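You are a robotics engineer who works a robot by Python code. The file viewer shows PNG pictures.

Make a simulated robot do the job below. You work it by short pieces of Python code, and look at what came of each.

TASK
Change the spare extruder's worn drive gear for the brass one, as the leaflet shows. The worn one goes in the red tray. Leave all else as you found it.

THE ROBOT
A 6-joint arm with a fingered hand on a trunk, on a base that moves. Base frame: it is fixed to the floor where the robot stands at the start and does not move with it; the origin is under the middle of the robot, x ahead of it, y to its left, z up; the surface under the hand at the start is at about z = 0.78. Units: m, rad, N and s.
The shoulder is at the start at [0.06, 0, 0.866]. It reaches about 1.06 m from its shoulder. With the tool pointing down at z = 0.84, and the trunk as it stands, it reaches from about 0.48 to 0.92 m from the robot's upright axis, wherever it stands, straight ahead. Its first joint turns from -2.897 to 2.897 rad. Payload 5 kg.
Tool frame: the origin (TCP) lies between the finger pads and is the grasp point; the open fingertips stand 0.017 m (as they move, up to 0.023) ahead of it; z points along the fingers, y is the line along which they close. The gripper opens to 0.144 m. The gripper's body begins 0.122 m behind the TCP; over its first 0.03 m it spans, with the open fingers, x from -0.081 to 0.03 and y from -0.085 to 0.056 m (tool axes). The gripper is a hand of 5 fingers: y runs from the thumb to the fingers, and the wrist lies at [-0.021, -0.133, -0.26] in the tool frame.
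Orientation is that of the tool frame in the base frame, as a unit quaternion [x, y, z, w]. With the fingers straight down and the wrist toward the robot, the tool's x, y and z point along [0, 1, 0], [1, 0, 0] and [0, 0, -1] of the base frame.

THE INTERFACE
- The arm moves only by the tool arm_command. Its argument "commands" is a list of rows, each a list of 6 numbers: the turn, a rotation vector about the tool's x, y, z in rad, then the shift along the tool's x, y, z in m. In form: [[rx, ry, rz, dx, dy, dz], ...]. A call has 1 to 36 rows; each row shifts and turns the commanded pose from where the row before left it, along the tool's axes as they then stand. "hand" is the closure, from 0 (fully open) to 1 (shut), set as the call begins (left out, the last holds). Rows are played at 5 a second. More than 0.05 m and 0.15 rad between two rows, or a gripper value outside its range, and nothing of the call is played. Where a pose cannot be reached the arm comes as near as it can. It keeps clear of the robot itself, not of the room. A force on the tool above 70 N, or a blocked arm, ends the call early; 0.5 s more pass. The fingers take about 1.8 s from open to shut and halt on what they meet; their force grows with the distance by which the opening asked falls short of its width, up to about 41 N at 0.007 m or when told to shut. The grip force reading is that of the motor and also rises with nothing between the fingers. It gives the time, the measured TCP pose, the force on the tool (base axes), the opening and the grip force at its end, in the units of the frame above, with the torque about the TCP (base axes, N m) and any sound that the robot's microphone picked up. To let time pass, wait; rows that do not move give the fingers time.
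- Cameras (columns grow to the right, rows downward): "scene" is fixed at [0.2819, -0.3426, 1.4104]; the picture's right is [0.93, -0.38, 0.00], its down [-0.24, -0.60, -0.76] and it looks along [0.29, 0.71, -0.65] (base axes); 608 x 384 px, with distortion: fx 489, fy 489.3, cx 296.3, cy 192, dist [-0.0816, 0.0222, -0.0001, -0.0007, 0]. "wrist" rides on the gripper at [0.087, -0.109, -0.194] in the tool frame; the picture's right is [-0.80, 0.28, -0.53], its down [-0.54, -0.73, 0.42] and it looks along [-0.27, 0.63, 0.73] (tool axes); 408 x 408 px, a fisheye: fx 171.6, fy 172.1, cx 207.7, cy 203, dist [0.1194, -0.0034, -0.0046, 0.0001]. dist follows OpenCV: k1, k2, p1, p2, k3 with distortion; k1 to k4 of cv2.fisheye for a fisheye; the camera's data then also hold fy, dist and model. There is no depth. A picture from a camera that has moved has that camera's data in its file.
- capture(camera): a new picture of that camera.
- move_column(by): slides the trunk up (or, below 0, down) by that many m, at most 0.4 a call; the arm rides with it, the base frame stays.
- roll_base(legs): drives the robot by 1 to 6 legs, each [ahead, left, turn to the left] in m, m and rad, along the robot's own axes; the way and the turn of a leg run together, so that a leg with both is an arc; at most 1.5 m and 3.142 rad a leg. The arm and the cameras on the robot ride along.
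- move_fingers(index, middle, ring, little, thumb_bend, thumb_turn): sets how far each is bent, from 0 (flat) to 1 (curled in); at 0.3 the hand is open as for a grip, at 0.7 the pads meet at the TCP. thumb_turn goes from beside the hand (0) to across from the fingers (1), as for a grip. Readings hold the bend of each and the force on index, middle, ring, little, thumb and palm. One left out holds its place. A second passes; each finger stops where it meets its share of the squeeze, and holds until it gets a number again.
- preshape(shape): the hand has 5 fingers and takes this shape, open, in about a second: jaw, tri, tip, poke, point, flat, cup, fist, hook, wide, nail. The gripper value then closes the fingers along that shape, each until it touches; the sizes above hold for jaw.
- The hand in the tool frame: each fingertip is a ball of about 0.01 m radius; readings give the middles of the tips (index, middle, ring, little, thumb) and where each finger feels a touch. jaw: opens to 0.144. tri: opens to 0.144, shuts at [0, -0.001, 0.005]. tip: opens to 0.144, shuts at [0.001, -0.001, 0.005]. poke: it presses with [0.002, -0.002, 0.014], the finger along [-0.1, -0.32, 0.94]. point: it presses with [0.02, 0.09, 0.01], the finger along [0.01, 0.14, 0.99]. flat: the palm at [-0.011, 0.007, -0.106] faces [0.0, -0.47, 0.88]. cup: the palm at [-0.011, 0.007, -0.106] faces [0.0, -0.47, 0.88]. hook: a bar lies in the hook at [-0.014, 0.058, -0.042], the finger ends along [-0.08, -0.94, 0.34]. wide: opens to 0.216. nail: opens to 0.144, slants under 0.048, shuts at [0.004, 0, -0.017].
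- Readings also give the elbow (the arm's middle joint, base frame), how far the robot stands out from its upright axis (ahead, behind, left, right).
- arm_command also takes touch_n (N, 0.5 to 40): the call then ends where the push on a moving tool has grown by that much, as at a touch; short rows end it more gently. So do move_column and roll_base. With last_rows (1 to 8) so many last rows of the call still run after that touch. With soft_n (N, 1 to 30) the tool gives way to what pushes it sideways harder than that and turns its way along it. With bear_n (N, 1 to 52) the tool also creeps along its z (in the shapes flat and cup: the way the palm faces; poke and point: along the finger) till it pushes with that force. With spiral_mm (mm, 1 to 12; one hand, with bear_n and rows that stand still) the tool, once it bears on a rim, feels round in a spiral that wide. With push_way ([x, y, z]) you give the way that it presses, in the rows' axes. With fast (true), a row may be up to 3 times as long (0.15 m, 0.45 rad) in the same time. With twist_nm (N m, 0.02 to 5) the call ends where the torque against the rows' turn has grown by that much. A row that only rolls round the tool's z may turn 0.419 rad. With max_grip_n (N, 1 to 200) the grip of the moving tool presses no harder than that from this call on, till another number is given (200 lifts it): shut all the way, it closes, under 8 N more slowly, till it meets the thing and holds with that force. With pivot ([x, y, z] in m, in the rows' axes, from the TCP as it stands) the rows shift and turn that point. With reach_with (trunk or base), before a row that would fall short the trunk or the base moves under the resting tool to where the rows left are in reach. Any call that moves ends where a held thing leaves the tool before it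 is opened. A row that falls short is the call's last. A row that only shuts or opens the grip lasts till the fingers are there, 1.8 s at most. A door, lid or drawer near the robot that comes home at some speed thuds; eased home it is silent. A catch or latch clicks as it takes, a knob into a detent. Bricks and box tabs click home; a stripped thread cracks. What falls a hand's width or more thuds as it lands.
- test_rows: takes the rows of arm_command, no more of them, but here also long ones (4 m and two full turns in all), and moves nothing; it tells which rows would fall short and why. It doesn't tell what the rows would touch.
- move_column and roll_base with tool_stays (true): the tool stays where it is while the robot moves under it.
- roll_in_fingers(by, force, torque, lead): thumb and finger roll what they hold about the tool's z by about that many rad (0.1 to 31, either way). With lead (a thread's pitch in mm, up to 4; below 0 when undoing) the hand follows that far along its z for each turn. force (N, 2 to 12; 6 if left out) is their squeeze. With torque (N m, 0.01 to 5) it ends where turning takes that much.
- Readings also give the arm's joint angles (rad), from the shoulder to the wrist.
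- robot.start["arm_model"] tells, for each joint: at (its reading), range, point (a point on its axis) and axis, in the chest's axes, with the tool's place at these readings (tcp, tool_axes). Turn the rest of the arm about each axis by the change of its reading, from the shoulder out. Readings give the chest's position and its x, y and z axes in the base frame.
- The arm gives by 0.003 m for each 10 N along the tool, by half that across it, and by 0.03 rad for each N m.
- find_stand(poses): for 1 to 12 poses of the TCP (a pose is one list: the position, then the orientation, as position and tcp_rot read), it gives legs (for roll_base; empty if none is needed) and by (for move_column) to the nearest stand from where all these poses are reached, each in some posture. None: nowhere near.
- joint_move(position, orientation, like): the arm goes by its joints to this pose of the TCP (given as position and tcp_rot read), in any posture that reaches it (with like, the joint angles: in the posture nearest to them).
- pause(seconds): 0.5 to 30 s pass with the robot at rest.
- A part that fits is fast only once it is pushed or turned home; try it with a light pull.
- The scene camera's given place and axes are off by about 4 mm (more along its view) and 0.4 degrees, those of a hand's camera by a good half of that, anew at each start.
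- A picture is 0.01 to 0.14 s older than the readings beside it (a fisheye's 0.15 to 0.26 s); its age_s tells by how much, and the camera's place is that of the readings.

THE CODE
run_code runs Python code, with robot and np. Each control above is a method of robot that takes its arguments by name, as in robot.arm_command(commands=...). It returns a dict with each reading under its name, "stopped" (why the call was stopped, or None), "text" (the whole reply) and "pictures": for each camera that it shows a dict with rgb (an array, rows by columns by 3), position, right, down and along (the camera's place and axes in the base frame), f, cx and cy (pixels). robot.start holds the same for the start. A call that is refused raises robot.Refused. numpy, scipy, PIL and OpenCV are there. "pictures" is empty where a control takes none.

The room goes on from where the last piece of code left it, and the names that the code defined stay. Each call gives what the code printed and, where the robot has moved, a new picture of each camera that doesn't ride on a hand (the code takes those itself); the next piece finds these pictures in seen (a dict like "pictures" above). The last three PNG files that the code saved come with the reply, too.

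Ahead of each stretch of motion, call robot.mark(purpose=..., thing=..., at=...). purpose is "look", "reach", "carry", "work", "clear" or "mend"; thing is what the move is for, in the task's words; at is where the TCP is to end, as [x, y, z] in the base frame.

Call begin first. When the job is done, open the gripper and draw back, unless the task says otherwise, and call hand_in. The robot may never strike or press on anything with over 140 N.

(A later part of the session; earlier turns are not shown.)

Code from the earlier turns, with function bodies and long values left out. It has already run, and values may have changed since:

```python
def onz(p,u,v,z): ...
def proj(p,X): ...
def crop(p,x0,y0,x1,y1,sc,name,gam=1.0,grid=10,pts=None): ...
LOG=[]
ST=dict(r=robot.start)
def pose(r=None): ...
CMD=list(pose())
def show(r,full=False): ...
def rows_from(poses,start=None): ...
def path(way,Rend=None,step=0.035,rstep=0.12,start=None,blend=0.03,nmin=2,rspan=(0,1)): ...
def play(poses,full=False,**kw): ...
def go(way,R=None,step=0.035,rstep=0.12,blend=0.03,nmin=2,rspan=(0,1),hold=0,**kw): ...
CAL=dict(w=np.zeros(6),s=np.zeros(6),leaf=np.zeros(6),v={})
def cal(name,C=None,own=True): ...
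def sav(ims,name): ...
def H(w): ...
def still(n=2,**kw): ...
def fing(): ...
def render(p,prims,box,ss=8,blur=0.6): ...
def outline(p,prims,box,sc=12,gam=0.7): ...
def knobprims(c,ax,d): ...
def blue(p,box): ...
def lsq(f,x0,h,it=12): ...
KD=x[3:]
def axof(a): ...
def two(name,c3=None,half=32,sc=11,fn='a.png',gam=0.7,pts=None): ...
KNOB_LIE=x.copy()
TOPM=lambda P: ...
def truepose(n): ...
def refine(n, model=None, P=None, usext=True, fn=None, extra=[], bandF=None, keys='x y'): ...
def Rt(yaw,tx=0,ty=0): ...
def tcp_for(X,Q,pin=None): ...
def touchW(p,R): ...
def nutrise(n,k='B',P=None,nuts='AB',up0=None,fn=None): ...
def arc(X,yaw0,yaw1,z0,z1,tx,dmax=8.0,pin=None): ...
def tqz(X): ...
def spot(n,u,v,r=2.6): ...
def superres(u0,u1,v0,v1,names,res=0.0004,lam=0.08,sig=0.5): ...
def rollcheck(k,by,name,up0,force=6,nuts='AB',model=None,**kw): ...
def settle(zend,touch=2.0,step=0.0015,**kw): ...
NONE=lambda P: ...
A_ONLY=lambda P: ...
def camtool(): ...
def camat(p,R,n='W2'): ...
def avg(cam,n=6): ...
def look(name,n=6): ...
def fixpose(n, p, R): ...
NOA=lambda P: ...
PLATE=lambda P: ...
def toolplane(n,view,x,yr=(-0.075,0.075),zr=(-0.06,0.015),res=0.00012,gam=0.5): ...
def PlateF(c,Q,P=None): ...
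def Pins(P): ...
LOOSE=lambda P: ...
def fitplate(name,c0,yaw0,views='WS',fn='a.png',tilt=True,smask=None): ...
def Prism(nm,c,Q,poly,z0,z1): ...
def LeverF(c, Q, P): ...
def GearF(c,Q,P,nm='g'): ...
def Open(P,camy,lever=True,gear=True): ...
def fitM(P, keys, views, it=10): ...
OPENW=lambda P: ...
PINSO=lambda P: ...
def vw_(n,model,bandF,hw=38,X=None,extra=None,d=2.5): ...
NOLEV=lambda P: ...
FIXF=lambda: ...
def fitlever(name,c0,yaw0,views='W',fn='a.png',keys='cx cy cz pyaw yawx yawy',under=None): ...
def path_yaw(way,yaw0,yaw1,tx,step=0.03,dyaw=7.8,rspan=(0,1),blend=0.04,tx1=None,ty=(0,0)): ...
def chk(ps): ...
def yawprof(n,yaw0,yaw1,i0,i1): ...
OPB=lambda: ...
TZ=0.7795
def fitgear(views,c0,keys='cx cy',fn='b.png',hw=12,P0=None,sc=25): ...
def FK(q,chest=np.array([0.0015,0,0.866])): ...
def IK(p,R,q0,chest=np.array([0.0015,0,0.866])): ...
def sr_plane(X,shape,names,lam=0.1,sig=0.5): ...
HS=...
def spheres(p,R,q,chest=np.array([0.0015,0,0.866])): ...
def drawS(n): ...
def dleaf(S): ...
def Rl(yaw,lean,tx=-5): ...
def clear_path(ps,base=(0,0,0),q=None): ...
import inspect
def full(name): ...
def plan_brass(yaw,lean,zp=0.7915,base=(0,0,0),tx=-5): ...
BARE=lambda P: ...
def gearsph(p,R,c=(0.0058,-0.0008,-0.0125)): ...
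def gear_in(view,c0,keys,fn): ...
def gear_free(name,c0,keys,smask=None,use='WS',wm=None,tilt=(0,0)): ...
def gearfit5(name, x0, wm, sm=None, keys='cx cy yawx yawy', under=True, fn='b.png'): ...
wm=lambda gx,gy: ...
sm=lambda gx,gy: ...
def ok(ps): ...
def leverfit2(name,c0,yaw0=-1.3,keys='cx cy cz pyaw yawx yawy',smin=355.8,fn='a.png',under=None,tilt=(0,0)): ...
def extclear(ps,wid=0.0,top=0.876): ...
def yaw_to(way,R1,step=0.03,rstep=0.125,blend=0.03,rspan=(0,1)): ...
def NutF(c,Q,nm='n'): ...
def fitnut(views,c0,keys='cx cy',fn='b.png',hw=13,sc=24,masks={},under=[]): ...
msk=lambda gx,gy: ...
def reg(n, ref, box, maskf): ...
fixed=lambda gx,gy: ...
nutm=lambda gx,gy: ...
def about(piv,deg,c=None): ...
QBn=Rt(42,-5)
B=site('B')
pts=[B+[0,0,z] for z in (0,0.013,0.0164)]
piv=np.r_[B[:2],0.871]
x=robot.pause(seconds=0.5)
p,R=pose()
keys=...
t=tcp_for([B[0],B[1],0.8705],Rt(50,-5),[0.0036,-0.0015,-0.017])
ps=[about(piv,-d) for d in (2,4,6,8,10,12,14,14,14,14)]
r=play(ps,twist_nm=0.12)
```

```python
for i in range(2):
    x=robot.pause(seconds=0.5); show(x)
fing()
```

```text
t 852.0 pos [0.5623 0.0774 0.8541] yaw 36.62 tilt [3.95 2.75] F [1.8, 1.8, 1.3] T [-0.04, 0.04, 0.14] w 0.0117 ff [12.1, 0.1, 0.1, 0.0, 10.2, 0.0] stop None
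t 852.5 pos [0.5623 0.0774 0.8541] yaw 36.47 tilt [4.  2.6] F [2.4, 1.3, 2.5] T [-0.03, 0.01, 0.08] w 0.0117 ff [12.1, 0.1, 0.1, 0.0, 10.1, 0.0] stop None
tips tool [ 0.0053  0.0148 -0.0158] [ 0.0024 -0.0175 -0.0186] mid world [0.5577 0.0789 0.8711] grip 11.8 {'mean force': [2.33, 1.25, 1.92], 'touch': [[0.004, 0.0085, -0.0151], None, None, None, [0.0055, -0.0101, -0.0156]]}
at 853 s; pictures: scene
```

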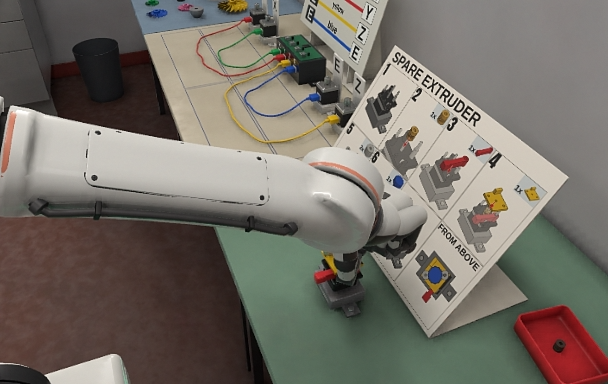

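```python
robot.mark(purpose='clear',thing='thumb nut',at=[0.562,0.079,0.885])
r=still(2,hand=H(0.021)); fing()
r=go([CMD[0]+[0,0,0.032]],step=0.012,nmin=3,hold=2)
look('125'); p125,R125=refine('W125',TOPM,fn='a.png')
for k in 'AB': nutrise('W125',k,nuts='AB',up0=0.)
print(KD,KNOB_LIE); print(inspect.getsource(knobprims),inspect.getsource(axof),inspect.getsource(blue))
for L in LOG[:14]: print(L['time_s'],L['position'],L['contact_force'],L['width'],L['finger forces'],L['stopped'],L.get('heard'),L['fingertips'])
```

```text
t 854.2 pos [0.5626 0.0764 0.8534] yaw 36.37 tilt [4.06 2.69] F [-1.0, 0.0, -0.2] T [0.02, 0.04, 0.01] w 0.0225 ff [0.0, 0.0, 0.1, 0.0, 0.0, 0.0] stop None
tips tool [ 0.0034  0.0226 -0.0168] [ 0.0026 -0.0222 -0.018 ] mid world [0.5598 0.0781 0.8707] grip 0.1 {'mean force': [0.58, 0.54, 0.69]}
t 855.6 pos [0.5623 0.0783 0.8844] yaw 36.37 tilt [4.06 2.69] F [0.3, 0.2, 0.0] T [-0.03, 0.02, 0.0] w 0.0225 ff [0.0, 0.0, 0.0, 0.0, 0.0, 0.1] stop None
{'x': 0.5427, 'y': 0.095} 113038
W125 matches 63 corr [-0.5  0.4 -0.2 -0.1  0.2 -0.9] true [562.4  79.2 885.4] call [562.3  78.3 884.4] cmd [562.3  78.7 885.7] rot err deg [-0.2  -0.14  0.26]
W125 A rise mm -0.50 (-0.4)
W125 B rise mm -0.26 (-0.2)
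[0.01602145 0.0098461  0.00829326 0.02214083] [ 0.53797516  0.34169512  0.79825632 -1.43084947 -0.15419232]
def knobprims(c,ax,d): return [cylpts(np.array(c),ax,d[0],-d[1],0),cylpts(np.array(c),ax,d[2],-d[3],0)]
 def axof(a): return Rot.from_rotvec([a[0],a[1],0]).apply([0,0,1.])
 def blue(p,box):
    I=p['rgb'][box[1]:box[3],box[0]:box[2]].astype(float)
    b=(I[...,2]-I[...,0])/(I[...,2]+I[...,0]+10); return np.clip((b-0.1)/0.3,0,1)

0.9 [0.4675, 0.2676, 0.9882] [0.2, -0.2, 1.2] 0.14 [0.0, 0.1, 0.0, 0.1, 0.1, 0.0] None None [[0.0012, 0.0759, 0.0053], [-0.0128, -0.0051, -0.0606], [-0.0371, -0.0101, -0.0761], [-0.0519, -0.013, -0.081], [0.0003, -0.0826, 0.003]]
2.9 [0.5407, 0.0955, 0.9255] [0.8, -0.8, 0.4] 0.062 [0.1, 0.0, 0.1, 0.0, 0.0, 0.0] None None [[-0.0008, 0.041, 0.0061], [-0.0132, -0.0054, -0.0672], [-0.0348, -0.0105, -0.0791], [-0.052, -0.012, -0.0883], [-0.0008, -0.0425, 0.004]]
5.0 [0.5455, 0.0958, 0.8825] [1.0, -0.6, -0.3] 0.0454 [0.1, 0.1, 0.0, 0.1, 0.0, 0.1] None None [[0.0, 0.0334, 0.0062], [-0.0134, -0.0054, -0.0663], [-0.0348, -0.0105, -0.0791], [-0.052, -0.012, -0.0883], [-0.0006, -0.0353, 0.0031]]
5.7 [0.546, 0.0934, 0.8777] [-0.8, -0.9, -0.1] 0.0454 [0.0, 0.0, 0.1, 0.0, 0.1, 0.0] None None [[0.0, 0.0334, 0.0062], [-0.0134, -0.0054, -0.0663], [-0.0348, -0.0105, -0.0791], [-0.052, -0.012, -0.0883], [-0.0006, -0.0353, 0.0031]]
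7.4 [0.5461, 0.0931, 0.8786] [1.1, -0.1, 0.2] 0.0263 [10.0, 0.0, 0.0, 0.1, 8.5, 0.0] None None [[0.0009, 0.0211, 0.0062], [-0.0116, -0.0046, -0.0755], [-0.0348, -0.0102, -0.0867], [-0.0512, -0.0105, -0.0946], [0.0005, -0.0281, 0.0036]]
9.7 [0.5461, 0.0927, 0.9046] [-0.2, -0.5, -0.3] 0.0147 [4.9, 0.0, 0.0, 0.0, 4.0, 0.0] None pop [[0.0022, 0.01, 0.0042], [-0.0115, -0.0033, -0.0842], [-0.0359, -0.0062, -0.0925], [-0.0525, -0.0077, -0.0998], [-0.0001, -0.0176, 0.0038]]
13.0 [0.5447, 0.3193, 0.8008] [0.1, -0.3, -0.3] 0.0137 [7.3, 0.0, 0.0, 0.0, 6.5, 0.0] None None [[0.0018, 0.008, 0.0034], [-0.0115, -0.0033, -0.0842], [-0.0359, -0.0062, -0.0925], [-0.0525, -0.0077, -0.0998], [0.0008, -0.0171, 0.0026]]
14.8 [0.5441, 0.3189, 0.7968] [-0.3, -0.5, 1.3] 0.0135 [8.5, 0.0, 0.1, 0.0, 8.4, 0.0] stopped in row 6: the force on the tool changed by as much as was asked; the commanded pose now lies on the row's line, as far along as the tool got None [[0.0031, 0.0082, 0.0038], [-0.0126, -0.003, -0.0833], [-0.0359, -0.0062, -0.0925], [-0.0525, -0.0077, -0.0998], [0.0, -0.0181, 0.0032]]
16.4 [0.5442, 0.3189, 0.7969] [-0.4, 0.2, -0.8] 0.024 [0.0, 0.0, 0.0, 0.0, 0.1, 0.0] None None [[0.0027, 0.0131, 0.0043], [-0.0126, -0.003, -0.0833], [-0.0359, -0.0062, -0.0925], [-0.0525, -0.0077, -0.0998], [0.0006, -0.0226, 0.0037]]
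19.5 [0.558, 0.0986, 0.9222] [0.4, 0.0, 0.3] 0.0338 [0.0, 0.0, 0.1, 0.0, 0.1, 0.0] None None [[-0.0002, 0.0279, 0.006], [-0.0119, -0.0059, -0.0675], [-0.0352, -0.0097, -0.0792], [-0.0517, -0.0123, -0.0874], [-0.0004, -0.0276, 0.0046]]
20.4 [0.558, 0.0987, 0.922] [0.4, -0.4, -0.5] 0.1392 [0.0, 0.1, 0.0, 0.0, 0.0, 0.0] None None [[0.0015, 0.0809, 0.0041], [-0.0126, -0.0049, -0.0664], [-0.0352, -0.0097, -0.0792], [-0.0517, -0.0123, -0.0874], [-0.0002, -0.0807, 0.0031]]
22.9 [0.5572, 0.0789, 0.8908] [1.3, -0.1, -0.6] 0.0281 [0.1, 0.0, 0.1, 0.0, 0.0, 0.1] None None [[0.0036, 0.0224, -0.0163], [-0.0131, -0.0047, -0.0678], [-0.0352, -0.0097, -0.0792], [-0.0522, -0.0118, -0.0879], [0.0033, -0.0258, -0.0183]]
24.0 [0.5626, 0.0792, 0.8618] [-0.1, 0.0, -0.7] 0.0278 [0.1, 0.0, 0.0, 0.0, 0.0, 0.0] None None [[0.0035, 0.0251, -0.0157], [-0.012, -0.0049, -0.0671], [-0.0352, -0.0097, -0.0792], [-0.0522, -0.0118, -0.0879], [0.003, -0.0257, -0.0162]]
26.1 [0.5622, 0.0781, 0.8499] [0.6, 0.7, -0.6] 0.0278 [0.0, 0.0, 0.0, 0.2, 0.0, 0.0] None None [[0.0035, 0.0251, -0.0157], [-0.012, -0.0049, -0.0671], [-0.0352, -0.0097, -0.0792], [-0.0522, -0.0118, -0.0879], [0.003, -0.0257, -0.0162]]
at 856 s; pictures: scene, a.png
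```

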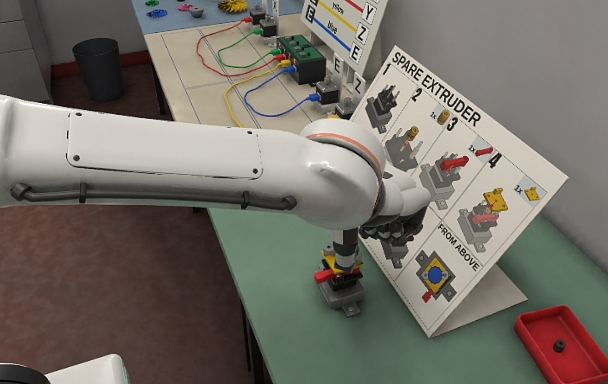

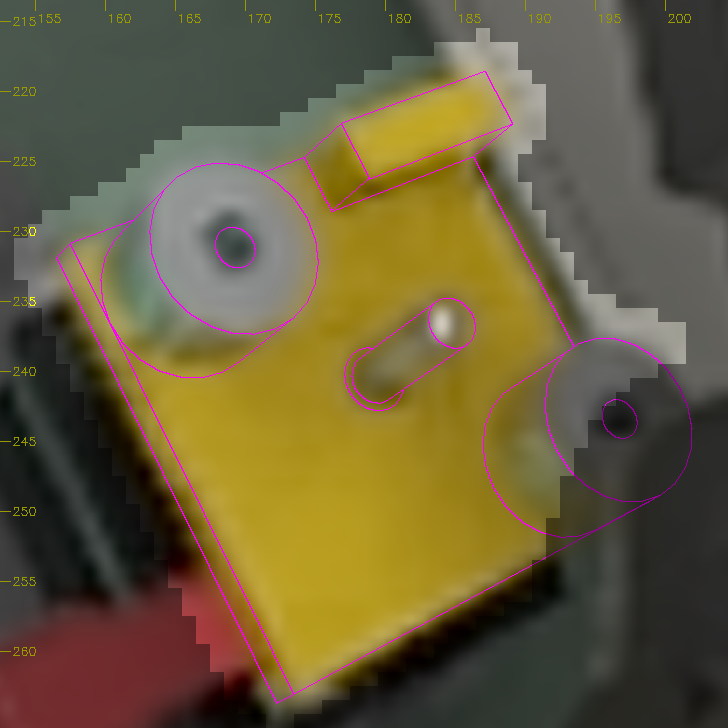

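```python
def fitknobN(views,x0,hw=24,fn='b.png',sc=12,masks={},fix=None):
    cs={n:cal(n) for n in views}; bx={}
    for n in cs:
        c=proj(cs[n],np.array(x0[:3])-0.008*axof(x0[3:]))[0].round().astype(int); bx[n]=(c[0]-hw,c[1]-hw,c[0]+hw,c[1]+hw)
    free=[i for i in range(5) if not fix or i not in fix]
    def full_(y): x=np.array(x0,float); x[free]=y; return x
    def f(y):
        x=full_(y); out=[]
        for n,b in bx.items():
            I=cs[n]['rgb'][b[1]:b[3],b[0]:b[2]]; m=blue(cs[n],b); e=render(cs[n],knobprims(x[:3],axof(x[3:]),KD),b)-m
            dark=(I.max(2)<80)&(I[...,1]<I[...,0]+7)&(m<0.3)
            e=np.where(dark&(e>0),e*0.1,e)
            if n in masks: gy,gx=np.mgrid[b[1]:b[3],b[0]:b[2]]; e=e*masks[n](gx,gy)
            out.append(e.ravel())
        return np.concatenate(out)
    y,c=lsq(f,np.array(x0)[free],np.array([.0003]*3+[.02]*2)[free],25); x=full_(y); print('knob top',x[:3].round(4),'axis',axof(x[3:]).round(3),round(c,1))
    sav([outline(cs[n],knobprims(x[:3],axof(x[3:]),KD),bx[n],sc) for n in cs],fn)
    return x
for n in ('W71','W97','W98','W116','W117','W87','W80','W125','W115','W78'):
    print(n,proj(cal(n),KNOB_LIE[:3]).round(),np.linalg.norm(cal(n)['position']-KNOB_LIE[:3]).round(3))
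sav([crop(cal(n),*(np.r_[proj(cal(n),KNOB_LIE[:3])[0]-22,proj(cal(n),KNOB_LIE[:3])[0]+22].round()),7,None,0.6,10) for n in ('S78','W71','W97','W87','W78')],'a.png')
```

```text
W71 [[219. 174.]] 0.292
W97 [[207. 171.]] 0.315
W98 [[214. 163.]] 0.304
W116 [[209. 185.]] 0.293
W117 [[215. 177.]] 0.281
W87 [[103. 424.]] 0.304
W80 [[ 21. 439.]] 0.229
W125 [[112. 143.]] 0.4
W115 [[172. 155.]] 0.42
W78 [[207. 169.]] 0.458
at 856 s; pictures: a.png
```

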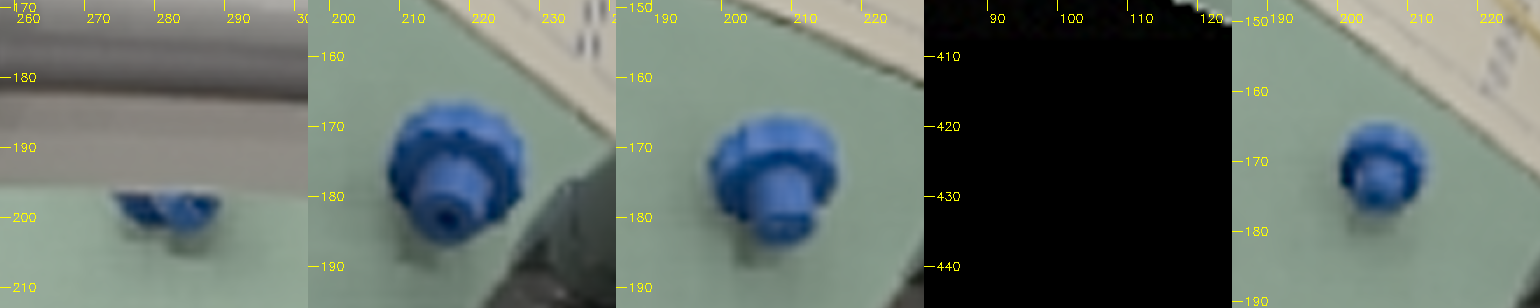

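```python
xk=fitknobN(['S62','W71','W97','W117'],KNOB_LIE,hw=16,sc=12)
ax=axof(xk[3:]); print(KNOB_LIE[:3],axof(KNOB_LIE[3:]))
for n in ('S62','W71','W97','W117','W116','W98'): print(n,proj(cal(n),xk[:3]-0.005*ax).round(1))
# things on the next table
s=cal('S62')
for nm,uv in (('yellow loop',(265,142)),('yellow left',(225,100)),('plug',(333,119)),('table corner',(202,189)),('mat edge',(316,164))): print(nm,onz(s,*uv,TZ).round(3))
```

```text
knob top [0.5387 0.3414 0.7974] axis [-0.044  0.999  0.019] 11.6
[0.53797516 0.34169512 0.79825632] [-0.10621515  0.98563847  0.13128268]
S62 [[281.7 193.2]]
W71 [[218.1 176. ]]
W97 [[207.6 173.4]]
W117 [[216.6 179.7]]
W116 [[210.  187.9]]
W98 [[214.7 166.1]]
yellow loop [0.577 0.539 0.78 ]
yellow left [0.546 0.759 0.78 ]
plug [0.765 0.571 0.78 ]
table corner [0.402 0.429 0.78 ]
mat edge [0.65  0.419 0.78 ]
at 856 s; pictures: b.png
```

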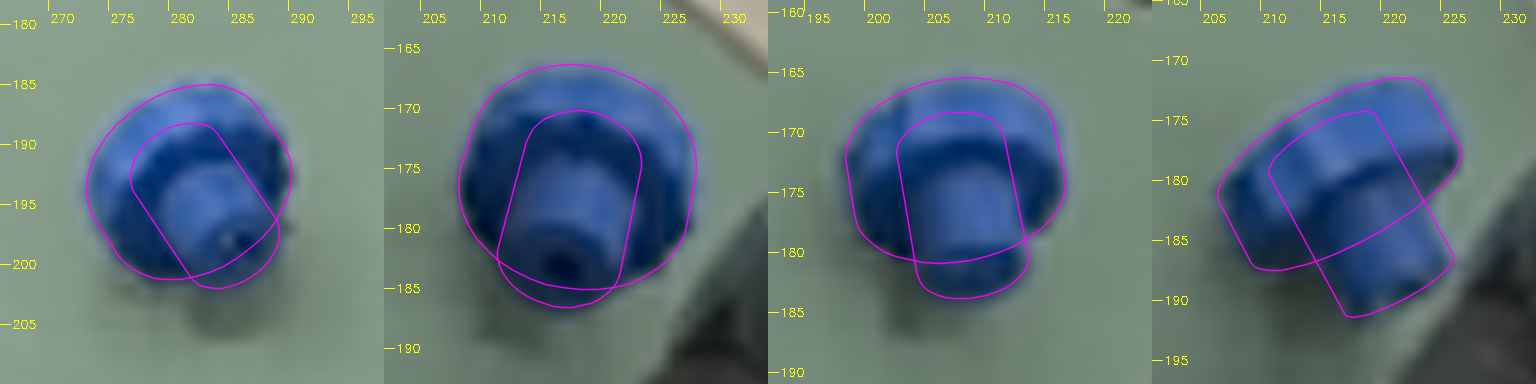

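```python
HT=np.array(HS).copy(); HT[0]=[0,-0.033,0.0035,0.011]; HT[1]=[0,-0.052,-0.022,0.016]; HT[5]=[0,0.033,0.006,0.0095]; HT[6]=[0.003,0.05,-0.015,0.011]; HT[7]=[0.006,0.062,-0.042,0.012]
PK=np.array([0.0005,-0.001,0.005])
kc=np.array([0.5389,0.3365,0.7962])
QK1=Rl(2.5,-50,-3); QK2=Rl(2.5,40,-3); QK0=Rl(2.5,0,-3)
def handz(ps):
    out=[]
    for p,R in ps:
        S=np.array([np.r_[p+R@h[:3],h[3]] for h in HT]); z=S[:,2]-S[:,3]-TZ; out.append((int(z.min()*1000),int(z.argmin()),int(np.sort(z)[2]*1000),int(dleaf(S).min()*1000)))
    print('table gap, part, third lowest, leaflet',out)
CMD[0]=np.array([0.5623,0.0790,0.8855])
mid=np.array([0.553,0.16,0.905])
tK=tcp_for(kc,QK1,PK); print(tK)
Qm=Rl(26,-12,-4)
ps1=path([mid],Qm,step=0.03,rstep=0.125)
ps2=path([[0.541,0.31,0.88],tK+[0,0.004,0.036]],QK1,step=0.03,rstep=0.125,start=ps1[-1],rspan=(0,0.85))
ps3=path([tK],QK1,start=ps2[-1],step=0.01)
up=[(tcp_for(kc+[0,0,0.02],Rl(2.5,l,-3),PK),Rl(2.5,l,-3)) for l in np.linspace(-50,40,12)]
dn=[(tcp_for(kc+[0,0,0.001],QK2,PK),QK2)]
allp=ps1+ps2+ps3
ok(allp); handz(ps2+ps3); handz(up+dn)
rows=np.array(rows_from([ps1[-1],ps2[len(ps2)//2],ps3[-1]]+up+dn+[(tcp_for(kc,QK0,PK),QK0)])); print(robot.test_rows(commands=rows.tolist())['text'][:400])
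clear_path(allp+up+dn)
```

```text
[0.53948168 0.34007244 0.7998262 ]
19 rows every row is in reach
table gap, part, third lowest, leaflet [(107, 0, 126, 86), (105, 0, 124, 84), (102, 0, 120, 82), (98, 0, 114, 80), (94, 0, 109, 79), (89, 0, 103, 77), (78, 0, 90, 72), (60, 0, 71, 62), (46, 0, 57, 56), (41, 0, 52, 53), (37, 0, 48, 51), (28, 0, 39, 47), (19, 0, 30, 42), (10, 0, 20, 37), (5, 0, 16, 35)]
table gap, part, third lowest, leaflet [(25, 0, 36, 45), (25, 0, 39, 48), (25, 0, 41, 49), (25, 0, 42, 50), (25, 0, 44, 50), (25, 0, 44, 51), (25, 0, 44, 51), (25, 0, 44, 51), (25, 0, 43, 50), (25, 0, 42, 50), (25, 0, 41, 49), (25, 0, 35, 48), (6, 0, 16, 39)]
would fall short: row 17 (row 17: the arm can't take that pose from this posture; short by 0.003 m and 0.524 rad; another posture of the arm reaches the last pose; with reach_with the robot looks for a place from which the rows are in reach)
fingertips at the last pose, as now bent (base frame): [[0.56, 0.338, 0.818], [0.531, 0.322, 0.867], [0.527, 0.298, 0.879], [0.525, 0.283, 0.888], [0.516, 0.3
leaflet clearance 44 mm, max x 0.634, ik err 0.0000, last elbow 2.30
at 856 s; pictures: scene
```

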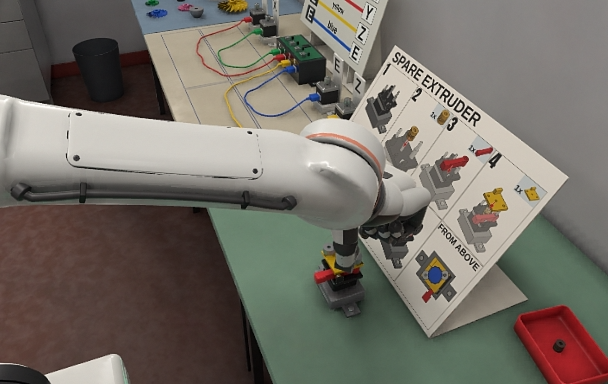

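```python
back=[(tcp_for(kc+[0,0,0.001],Rl(2.5+ (40-l)*0.25,l,-3),PK),Rl(2.5+(40-l)*0.25,l,-3)) for l in np.linspace(34,0,7)]
seq=[ps1[-1],ps2[3],ps2[6],ps3[-1]]+up+dn+back
rows=np.array(rows_from(seq)); print(robot.test_rows(commands=rows.tolist())['text'][:300])
q=ST['r']['joint angles']; ch=np.array(ST['r']['chest position'])
for t,Q in ps1+ps2+ps3+up+dn+back:
    q,e=IK(t,Q,q,ch); print(np.round(q,2),round(e,4))
print([j['range'] for j in robot.start['arm_model']['joints']] if isinstance(robot.start['arm_model'],dict) and 'joints' in robot.start['arm_model'] else str(robot.start['arm_model'])[:900])
```

```text
every row is in reach
fingertips at the last pose, as now bent (base frame): [[0.559, 0.342, 0.818], [0.534, 0.321, 0.868], [0.533, 0.296, 0.88], [0.534, 0.281, 0.889], [0.516, 0.332, 0.818]]
[ 0.01 -0.18  0.    2.05  0.36  0.83 -1.17] 0.0
[-0.12 -0.22  0.    2.06  0.16  0.72 -0.86] 0.0
[-0.26 -0.23  0.    2.06 -0.13  0.67 -0.49] 0.0
[-0.34 -0.23  0.    2.06 -0.32  0.68 -0.28] 0.0
[-0.38 -0.22  0.    2.05 -0.42  0.69 -0.18] 0.0
[-0.48 -0.19  0.    2.03 -0.67  0.76  0.05] 0.0
[-0.61 -0.12  0.    1.98 -0.94  0.9   0.27] 0.0
[-0.73 -0.01  0.    1.9  -1.15  1.09  0.39] 0.0
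[-0.83  0.11  0.    1.81 -1.3   1.28  0.43] 0.0
[-0.91  0.24  0.    1.69 -1.42  1.48  0.42] 0.0
[-0.96  0.39  0.    1.56 -1.53  1.66  0.38] 0.0
[-0.99  0.5   0.    1.47 -1.6   1.78  0.35] 0.0
[-1.    0.54  0.    1.45 -1.6   1.78  0.37] 0.0
[-1.01  0.56  0.    1.44 -1.6   1.78  0.37] 0.0
[-1.01  0.56  0.    1.44 -1.6   1.77  0.38] 0.0
[-1.01  0.56  0.    1.46 -1.59  1.76  0.41] 0.0
[-1.01  0.57  0.    1.47 -1.59  1.74  0.43] 0.0
[-1.01  0.58  0.    1.48 -1.59  1.73  0.45] 0.0
[-1.    0.58  0.    1.49 -1.59  1.72  0.46] 0.0
[-1.01  0.56  0.    1.47 -1.59  1.75  0.42] 0.0
[-0.98  0.48  0.    1.54 -1.48  1.61  0.53] 0.0
[-0.94  0.39  0.    1.61 -1.37  1.47  0.64] 0.0
[-0.91  0.31  0.    1.69 -1.27  1.32  0.73] 0.0
[-0.86  0.23  0.    1.77 -1.16  1.16  0.82] 0.0
[-0.81  0.15  0.    1.85 -1.05  0.99  0.89] 0.0
[-0.75  0.09  0.    1.93 -0.93  0.82  0.95] 0.0
[-0.69  0.03  0.    2.01 -0.79  0.64  0.98] 0.0
[-0.62 -0.01  0.    2.08 -0.6   0.45  0.94] 0.0
[-0.55 -0.04  0.    2.15 -0.24  0.28  0.73] 0.0
[-0.47 -0.05  0.    2.22  0.66  0.18 -0.06] 0.0
[-0.41 -0.04  0.    2.28  1.56  0.27 -0.96] 0.0
[-0.41 -0.01  0.    2.3   1.78  0.28 -1.18] 0.0
[-0.44 -0.01  0.    2.25  1.31  0.2  -0.73] 0.0
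[-0.48 -0.01  0.    2.2   0.61  0.18 -0.09] 0.0
[-0.52 -0.    0.    2.16  0.05  0.23  0.39] 0.0
[-0.56  0.01  0.    2.12 -0.29  0.32  0.62] 0.0
[-0.6   0.03  0.    2.07 -0.5   0.41  0.73] 0.0
[-0.65  0.05  0.    2.04 -0.66  0.51  0.77] 0.0
[-0.69  0.07  0.    2.   -0.79  0.6   0.79] 0.0
{'at': [-0.73025, -0.2323, 0.0, 1.82963, -0.82589, 1.27392, 0.50143], 'range': [[-2.86234, 2.86234], [-1.46608, 2.05949], [0.0, 0.0], [0.03491, 2.56563], [-2.86234, 2.86234], [-2.86234, 2.86234], [-3.00197, 3.00197]], 'point': [[0.0598, -0.0006, -0.1714], [0.0597, -0.0008, 0.0003], [0.0415, -0.0172, 0.1035], [0.0274, -0.03, 0.3535], [0.1259, 0.0582, 0.3892], [0.3337, 0.2442, 0.382], [0.3758, 0.2443, 0.3261]], 'axis': [[0.0003, 0.0009, -1.0], [-0.6671, 0.745, 0.0005], [0.0, 0.0, 0.0], [-0.6671, 0.745, 0.0005], [0.7447, 0.6669, -0.0258], [-0.0315, 0.7601, -0.649], [0.6019, 0.0011, -0.7986]], 'slides': [False, False, False, False, False, False, False], 'tcp': [0.467, 0.2659, 0.1219], 'tool_axes': [[-0.0002, 1.0, 0.0012], [1.0, 0.0002, 0.0001], [0.0001, 0.0012, -1.0]]}
at 856 s; pictures: scene
```

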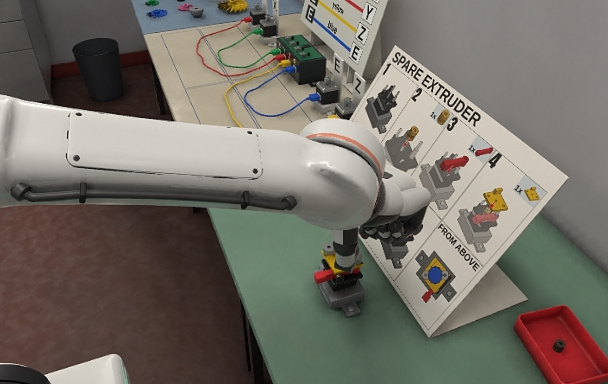

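```python
q0=ST['r']['joint angles']
for t,Q in ps1+ps2+ps3: q0,e=IK(t,Q,q0,ch)
for yw in (-30,-15,15,25,35):
    sw=[(tcp_for(kc+[0,0,0.02],Rl(2.5+(yw-2.5)*f,-50+90*f,-3),PK),Rl(2.5+(yw-2.5)*f,-50+90*f,-3)) for f in np.linspace(0,1,14)]
    sw+=[(tcp_for(kc+[0,0,0.001],Rl(yw,l,-3),PK),Rl(yw,l,-3)) for l in np.linspace(40,0,7)]
    q=q0; Q_=[]
    for t,Q in sw: q,e=IK(t,Q,q,ch); Q_.append(np.array(q))
    Q_=np.array(Q_); print(yw,'min q6 %.2f'%np.abs(Q_[:,5]).min(),'max step %.2f'%np.abs(np.diff(Q_,axis=0)).max(),'elbow %.2f'%Q_[:,3].max(),'q at set-down',Q_[14].round(2),end=' ')
    S=[np.array([np.r_[p+R@h[:3],h[3]] for h in HT]) for p,R in sw]; print('leaflet',int(min(dleaf(s).min() for s in S)*1000))
```

```text
-30 min q6 0.58 max step 0.36 elbow 2.32 q at set-down [-0.76 -0.03  0.    2.32 -1.69  0.58  2.72] leaflet 45
-15 min q6 0.19 max step 0.74 elbow 2.35 q at set-down [-0.6  -0.06  0.    2.35 -2.06  0.21  3.  ] leaflet 42
15 min q6 0.31 max step 0.56 elbow 2.20 q at set-down [-0.3   0.08  0.    2.2   1.39  0.56 -1.14] leaflet 33
25 min q6 0.41 max step 0.48 elbow 2.10 q at set-down [-0.25  0.16  0.    2.1   1.18  0.77 -1.2 ] leaflet 19
35 min q6 0.44 max step 0.46 elbow 2.03 q at set-down [-0.22  0.25  0.    1.97  1.01  0.96 -1.27] leaflet 6
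at 856 s; pictures: none, as the robot has not moved
```

```python
robot.mark(purpose='reach',thing='blue knob',at=tK.round(4).tolist())
r=play(ps1)
r=robot.preshape(shape='tip'); show(r)
ps2=path([[0.541,0.31,0.88],tK+[0,0.004,0.034]],QK1,step=0.03,rstep=0.125,rspan=(0,0.85)); ps2+=[ps2[-1]]*2
if ok(ps2):
    r=play(ps2,hand=H(0.045)); fing(); look('126'); full('126')
    p126,R126=refine('W126')
    two('126',kc+[0,0,0.012],half=40,sc=9,fn='c.png',pts=np.array([kc]))
```

```text
t 857.0 pos [0.5534 0.1589 0.9049] yaw 27.14 tilt [ 8.71 -9.11] F [1.0, 0.5, 0.5] T [-0.01, 0.03, 0.02] w 0.0225 ff [0.1, 0.1, 0.0, 0.1, 0.1, 0.1] stop None
t 857.9 pos [0.5532 0.1589 0.9047] yaw 27.21 tilt [ 8.76 -9.  ] F [-0.1, 0.6, -0.4] T [0.0, 0.0, 0.03] w 0.1343 ff [0.1, 0.1, 0.0, 0.1, 0.0, 0.1] stop None
12 rows every row is in reach
t 860.7 pos [0.5393 0.3435 0.8329] yaw 4.81 tilt [  5.   -43.85] F [-1.5, 0.6, -0.1] T [-0.02, 0.03, -0.01] w 0.0489 ff [0.1, 0.0, 0.0, 0.0, 0.0, 0.1] stop None
tips tool [-0.0003  0.033   0.0043] [-0.0006 -0.035   0.0042] mid world [0.5387 0.3399 0.8305] grip 0.0 {'mean force': [-0.02, 0.22, -0.4]}
W126 matches 3 corr [-0.3 -0.9 -0.2  0.5 -0.2 -0.5] true [539.2 343.6 832.3] call [539.3 343.5 832.9] cmd [539.5 344.1 833.8] rot err deg [-0.12 -0.13  0.08]
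at 861 s; pictures: scene, a.png, b.png, c.png
```

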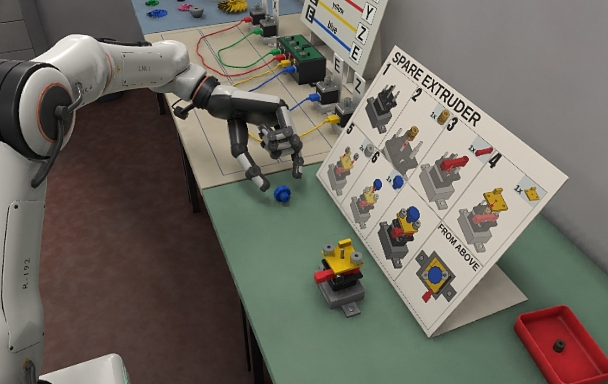

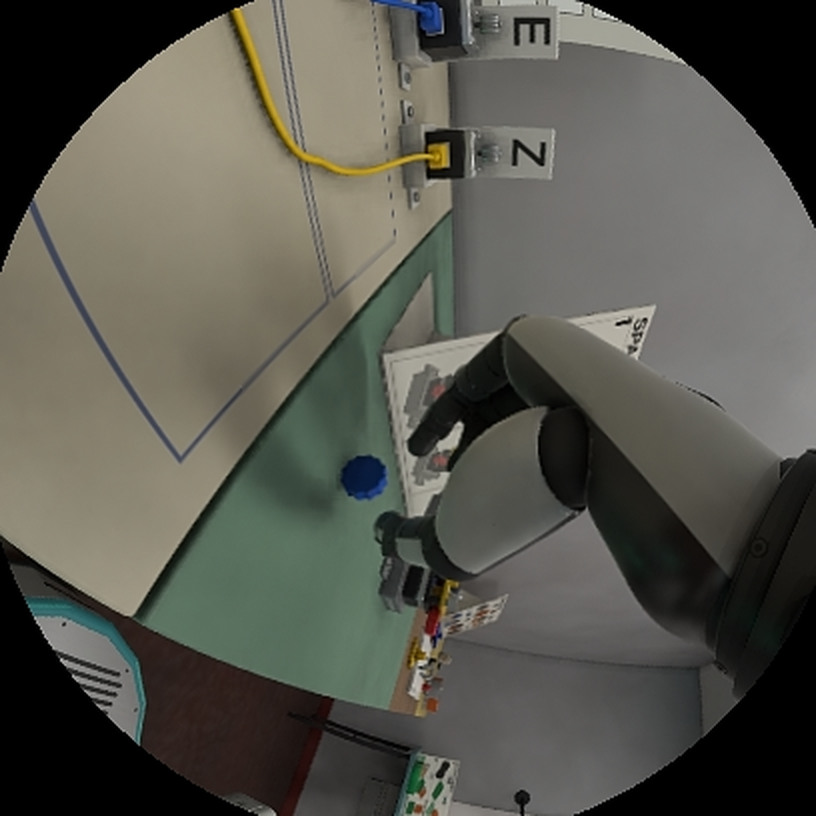

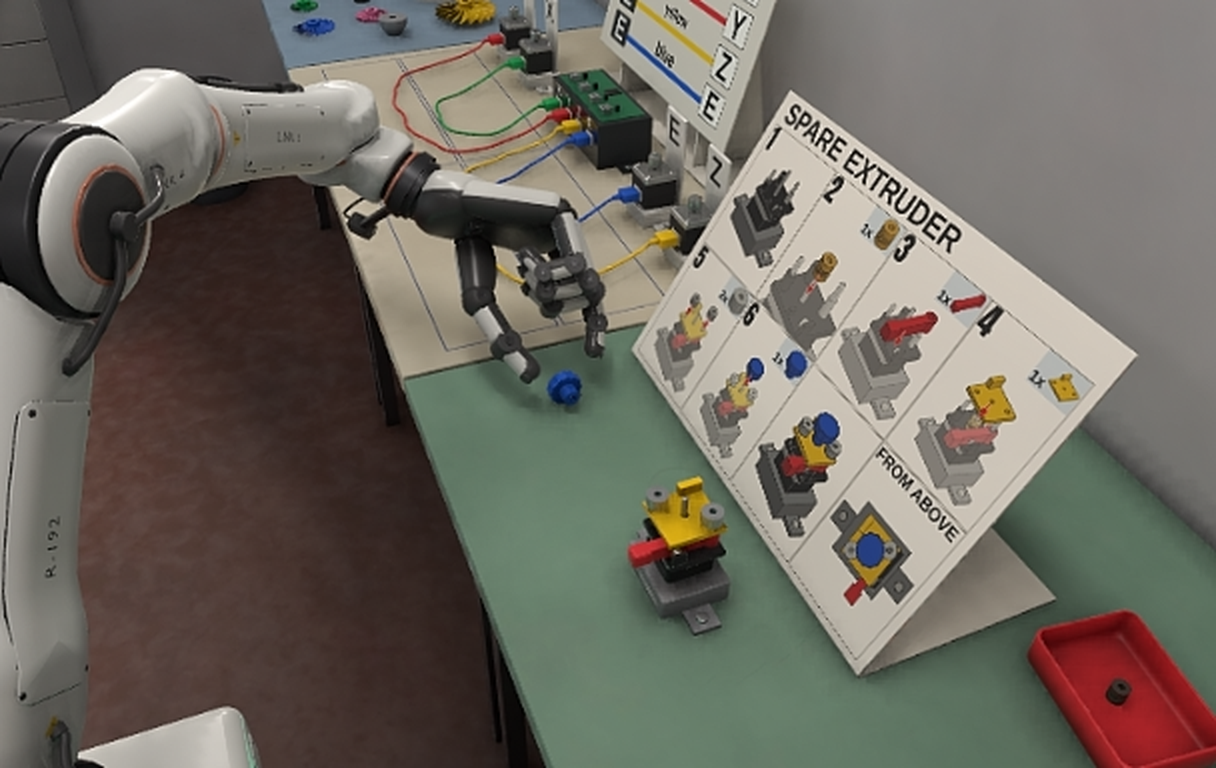

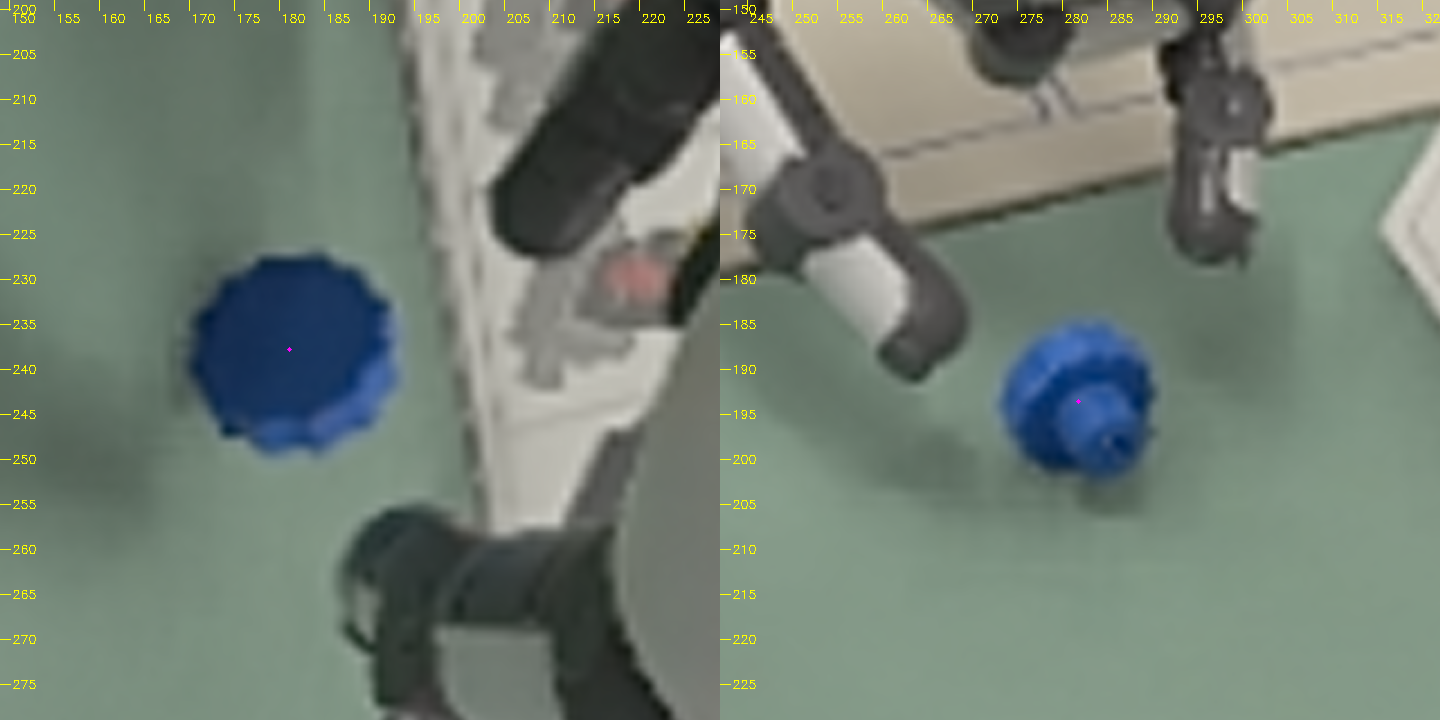

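```python
xk=fitknobN(['S126','W126'],xk,hw=16,sc=20)
ax=axof(xk[3:]); print('head centre',(xk[:3]-0.005*ax).round(4))
tp=np.array(ST['r']['fingertips'])[[0,4]]@R126.T+p126; print(tp.round(4))
def circ(c,X,r):
    d=X-c['position']; d/=np.linalg.norm(d); a=np.cross(d,[0,0,1.]); a/=np.linalg.norm(a); b=np.cross(d,a)
    return proj(c,[X+r*(np.cos(t)*a+np.sin(t)*b) for t in np.linspace(0,6.28,24)])
ims=[]
for n,b in (('W126',(165,205,225,275)),('S126',(250,150,310,220))):
    c=cal(n); ims.append(crop(c,*b,11,None,0.55,5,np.r_[circ(c,tp[0],.009),circ(c,tp[1],.0105),proj(c,tp)]))
sav(ims,'a.png')
```

```text
knob top [0.5384 0.3413 0.7973] axis [-0.028  1.    -0.007] 9.2
head centre [0.5386 0.3363 0.7973]
[[0.5725 0.3429 0.831 ]
 [0.5048 0.337  0.8289]]
at 861 s; pictures: b.png, a.png
```

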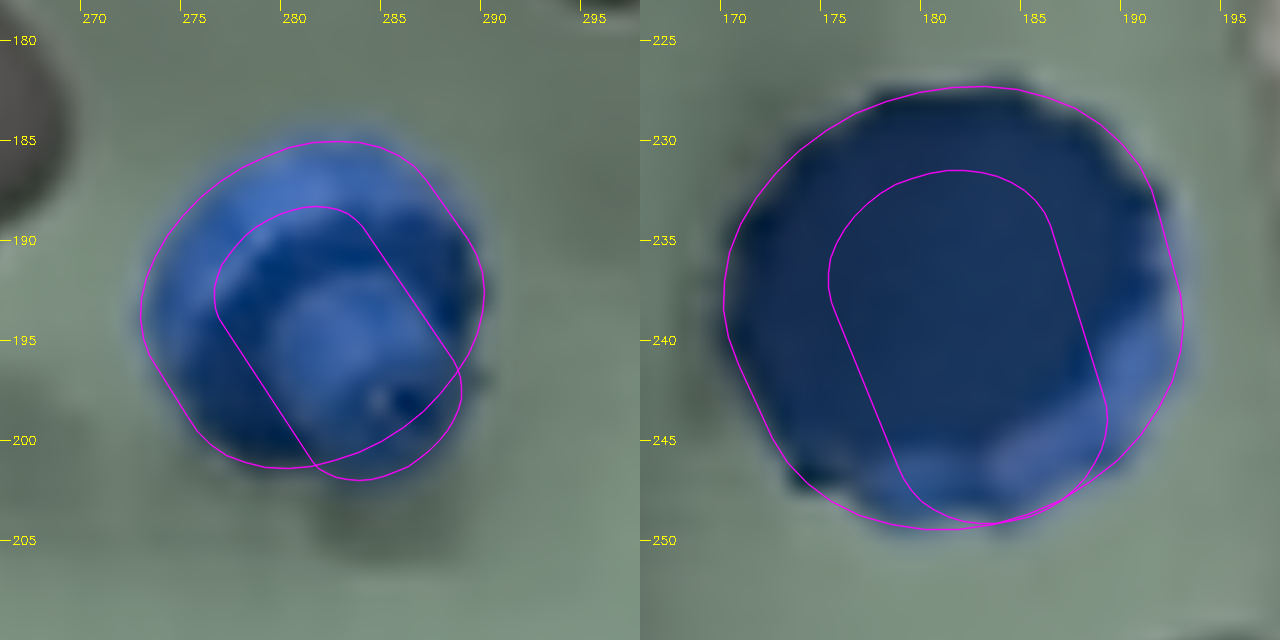

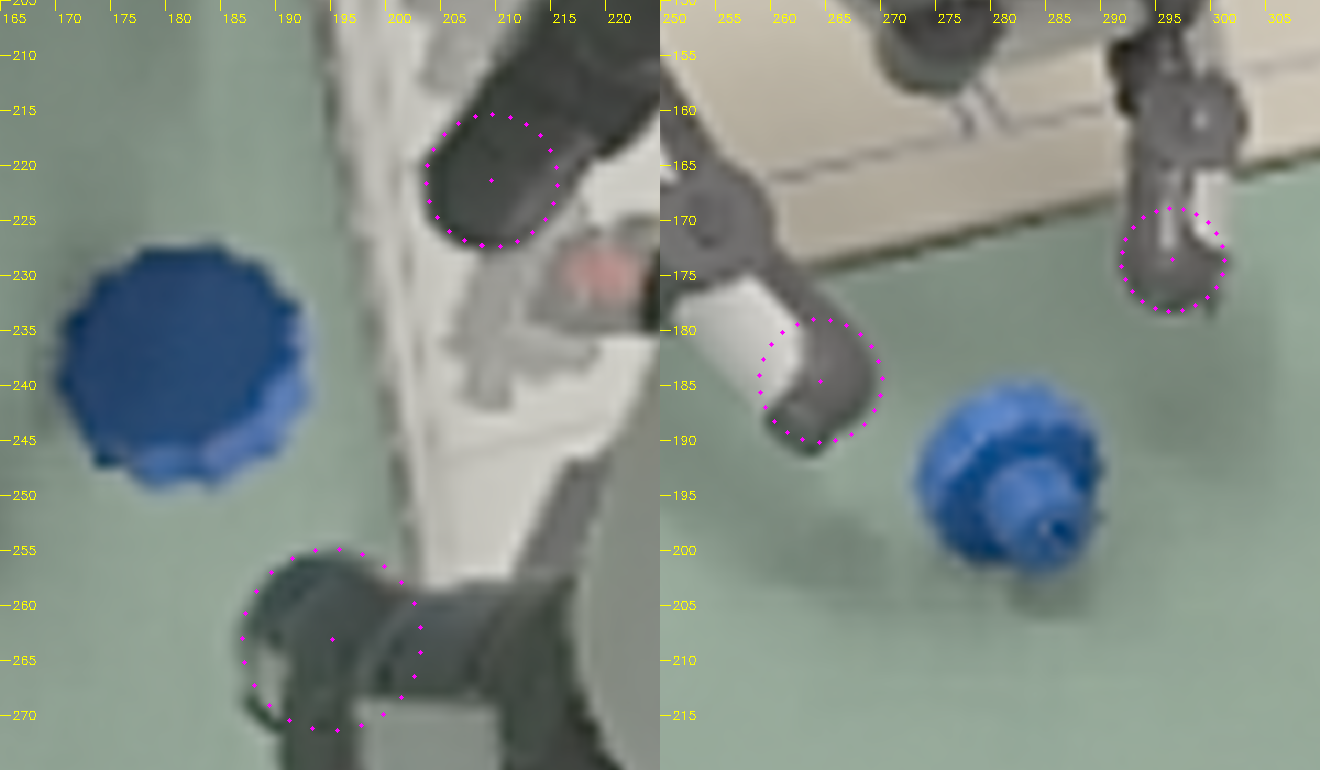

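```python
CMD[:]=np.array([0.5393,0.3436,0.8326]),QK1
PK=np.array([0.0,-0.001,0.0046]); kc=np.array([0.5386,0.3363,0.7970])
QK1=Rl(1.8,-50,-1.5); tK=tcp_for(kc,QK1,PK); print(tK)
go([tK+[0,0,0.008]],QK1,step=0.009,nmin=3)
r=play([(tK+[0,0,d],QK1) for d in (0.005,0.0025,0.001,0,0,0)],touch_n=2.5); fing()
look('127'); CAL['v']['W127']=np.zeros(6); p127,R127=truepose('W127')
tp=np.array(ST['r']['fingertips'])[[0,4]]@R127.T+p127; print(tp.round(4))
xk2=fitknobN(['S127','W127'],xk,hw=16,sc=20); print('head centre',(xk2[:3]-0.005*axof(xk2[3:])).round(4))
ims=[]
for n,b in (('W127',(175,205,235,275)),('S127',(250,160,310,230))):
    c=cal(n); ims.append(crop(c,*b,11,None,0.55,5,np.r_[circ(c,tp[0],.009),circ(c,tp[1],.0105),proj(c,tp)]))
sav(ims,'a.png')
```

```text
[0.53936753 0.33986852 0.79997264]
t 861.9 pos [0.5387 0.3397 0.8076] yaw 3.16 tilt [  3.2  -43.83] F [0.5, 0.3, 1.2] T [0.01, -0.01, -0.03] w 0.0489 ff [0.1, 0.0, 0.0, 0.0, 0.0, 0.1] stop None
t 863.2 pos [0.5394 0.3388 0.8002] yaw 3.16 tilt [  3.2  -43.83] F [1.0, -0.1, 0.1] T [-0.01, 0.02, 0.0] w 0.0489 ff [0.0, 0.1, 0.0, 0.0, 0.0, 0.0] stop None
tips tool [-0.0003  0.033   0.0043] [-0.0006 -0.035   0.0042] mid world [0.5386 0.3352 0.7978] grip 0.0 {'mean force': [-0.07, 0.19, 0.17]}
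[[0.5724 0.3374 0.7987]
 [0.5045 0.3333 0.7977]]
knob top [0.5391 0.3408 0.7977] axis [ 0.036  0.998 -0.043] 12.4
head centre [0.5389 0.3358 0.7979]
at 863 s; pictures: scene, b.png, a.png
```

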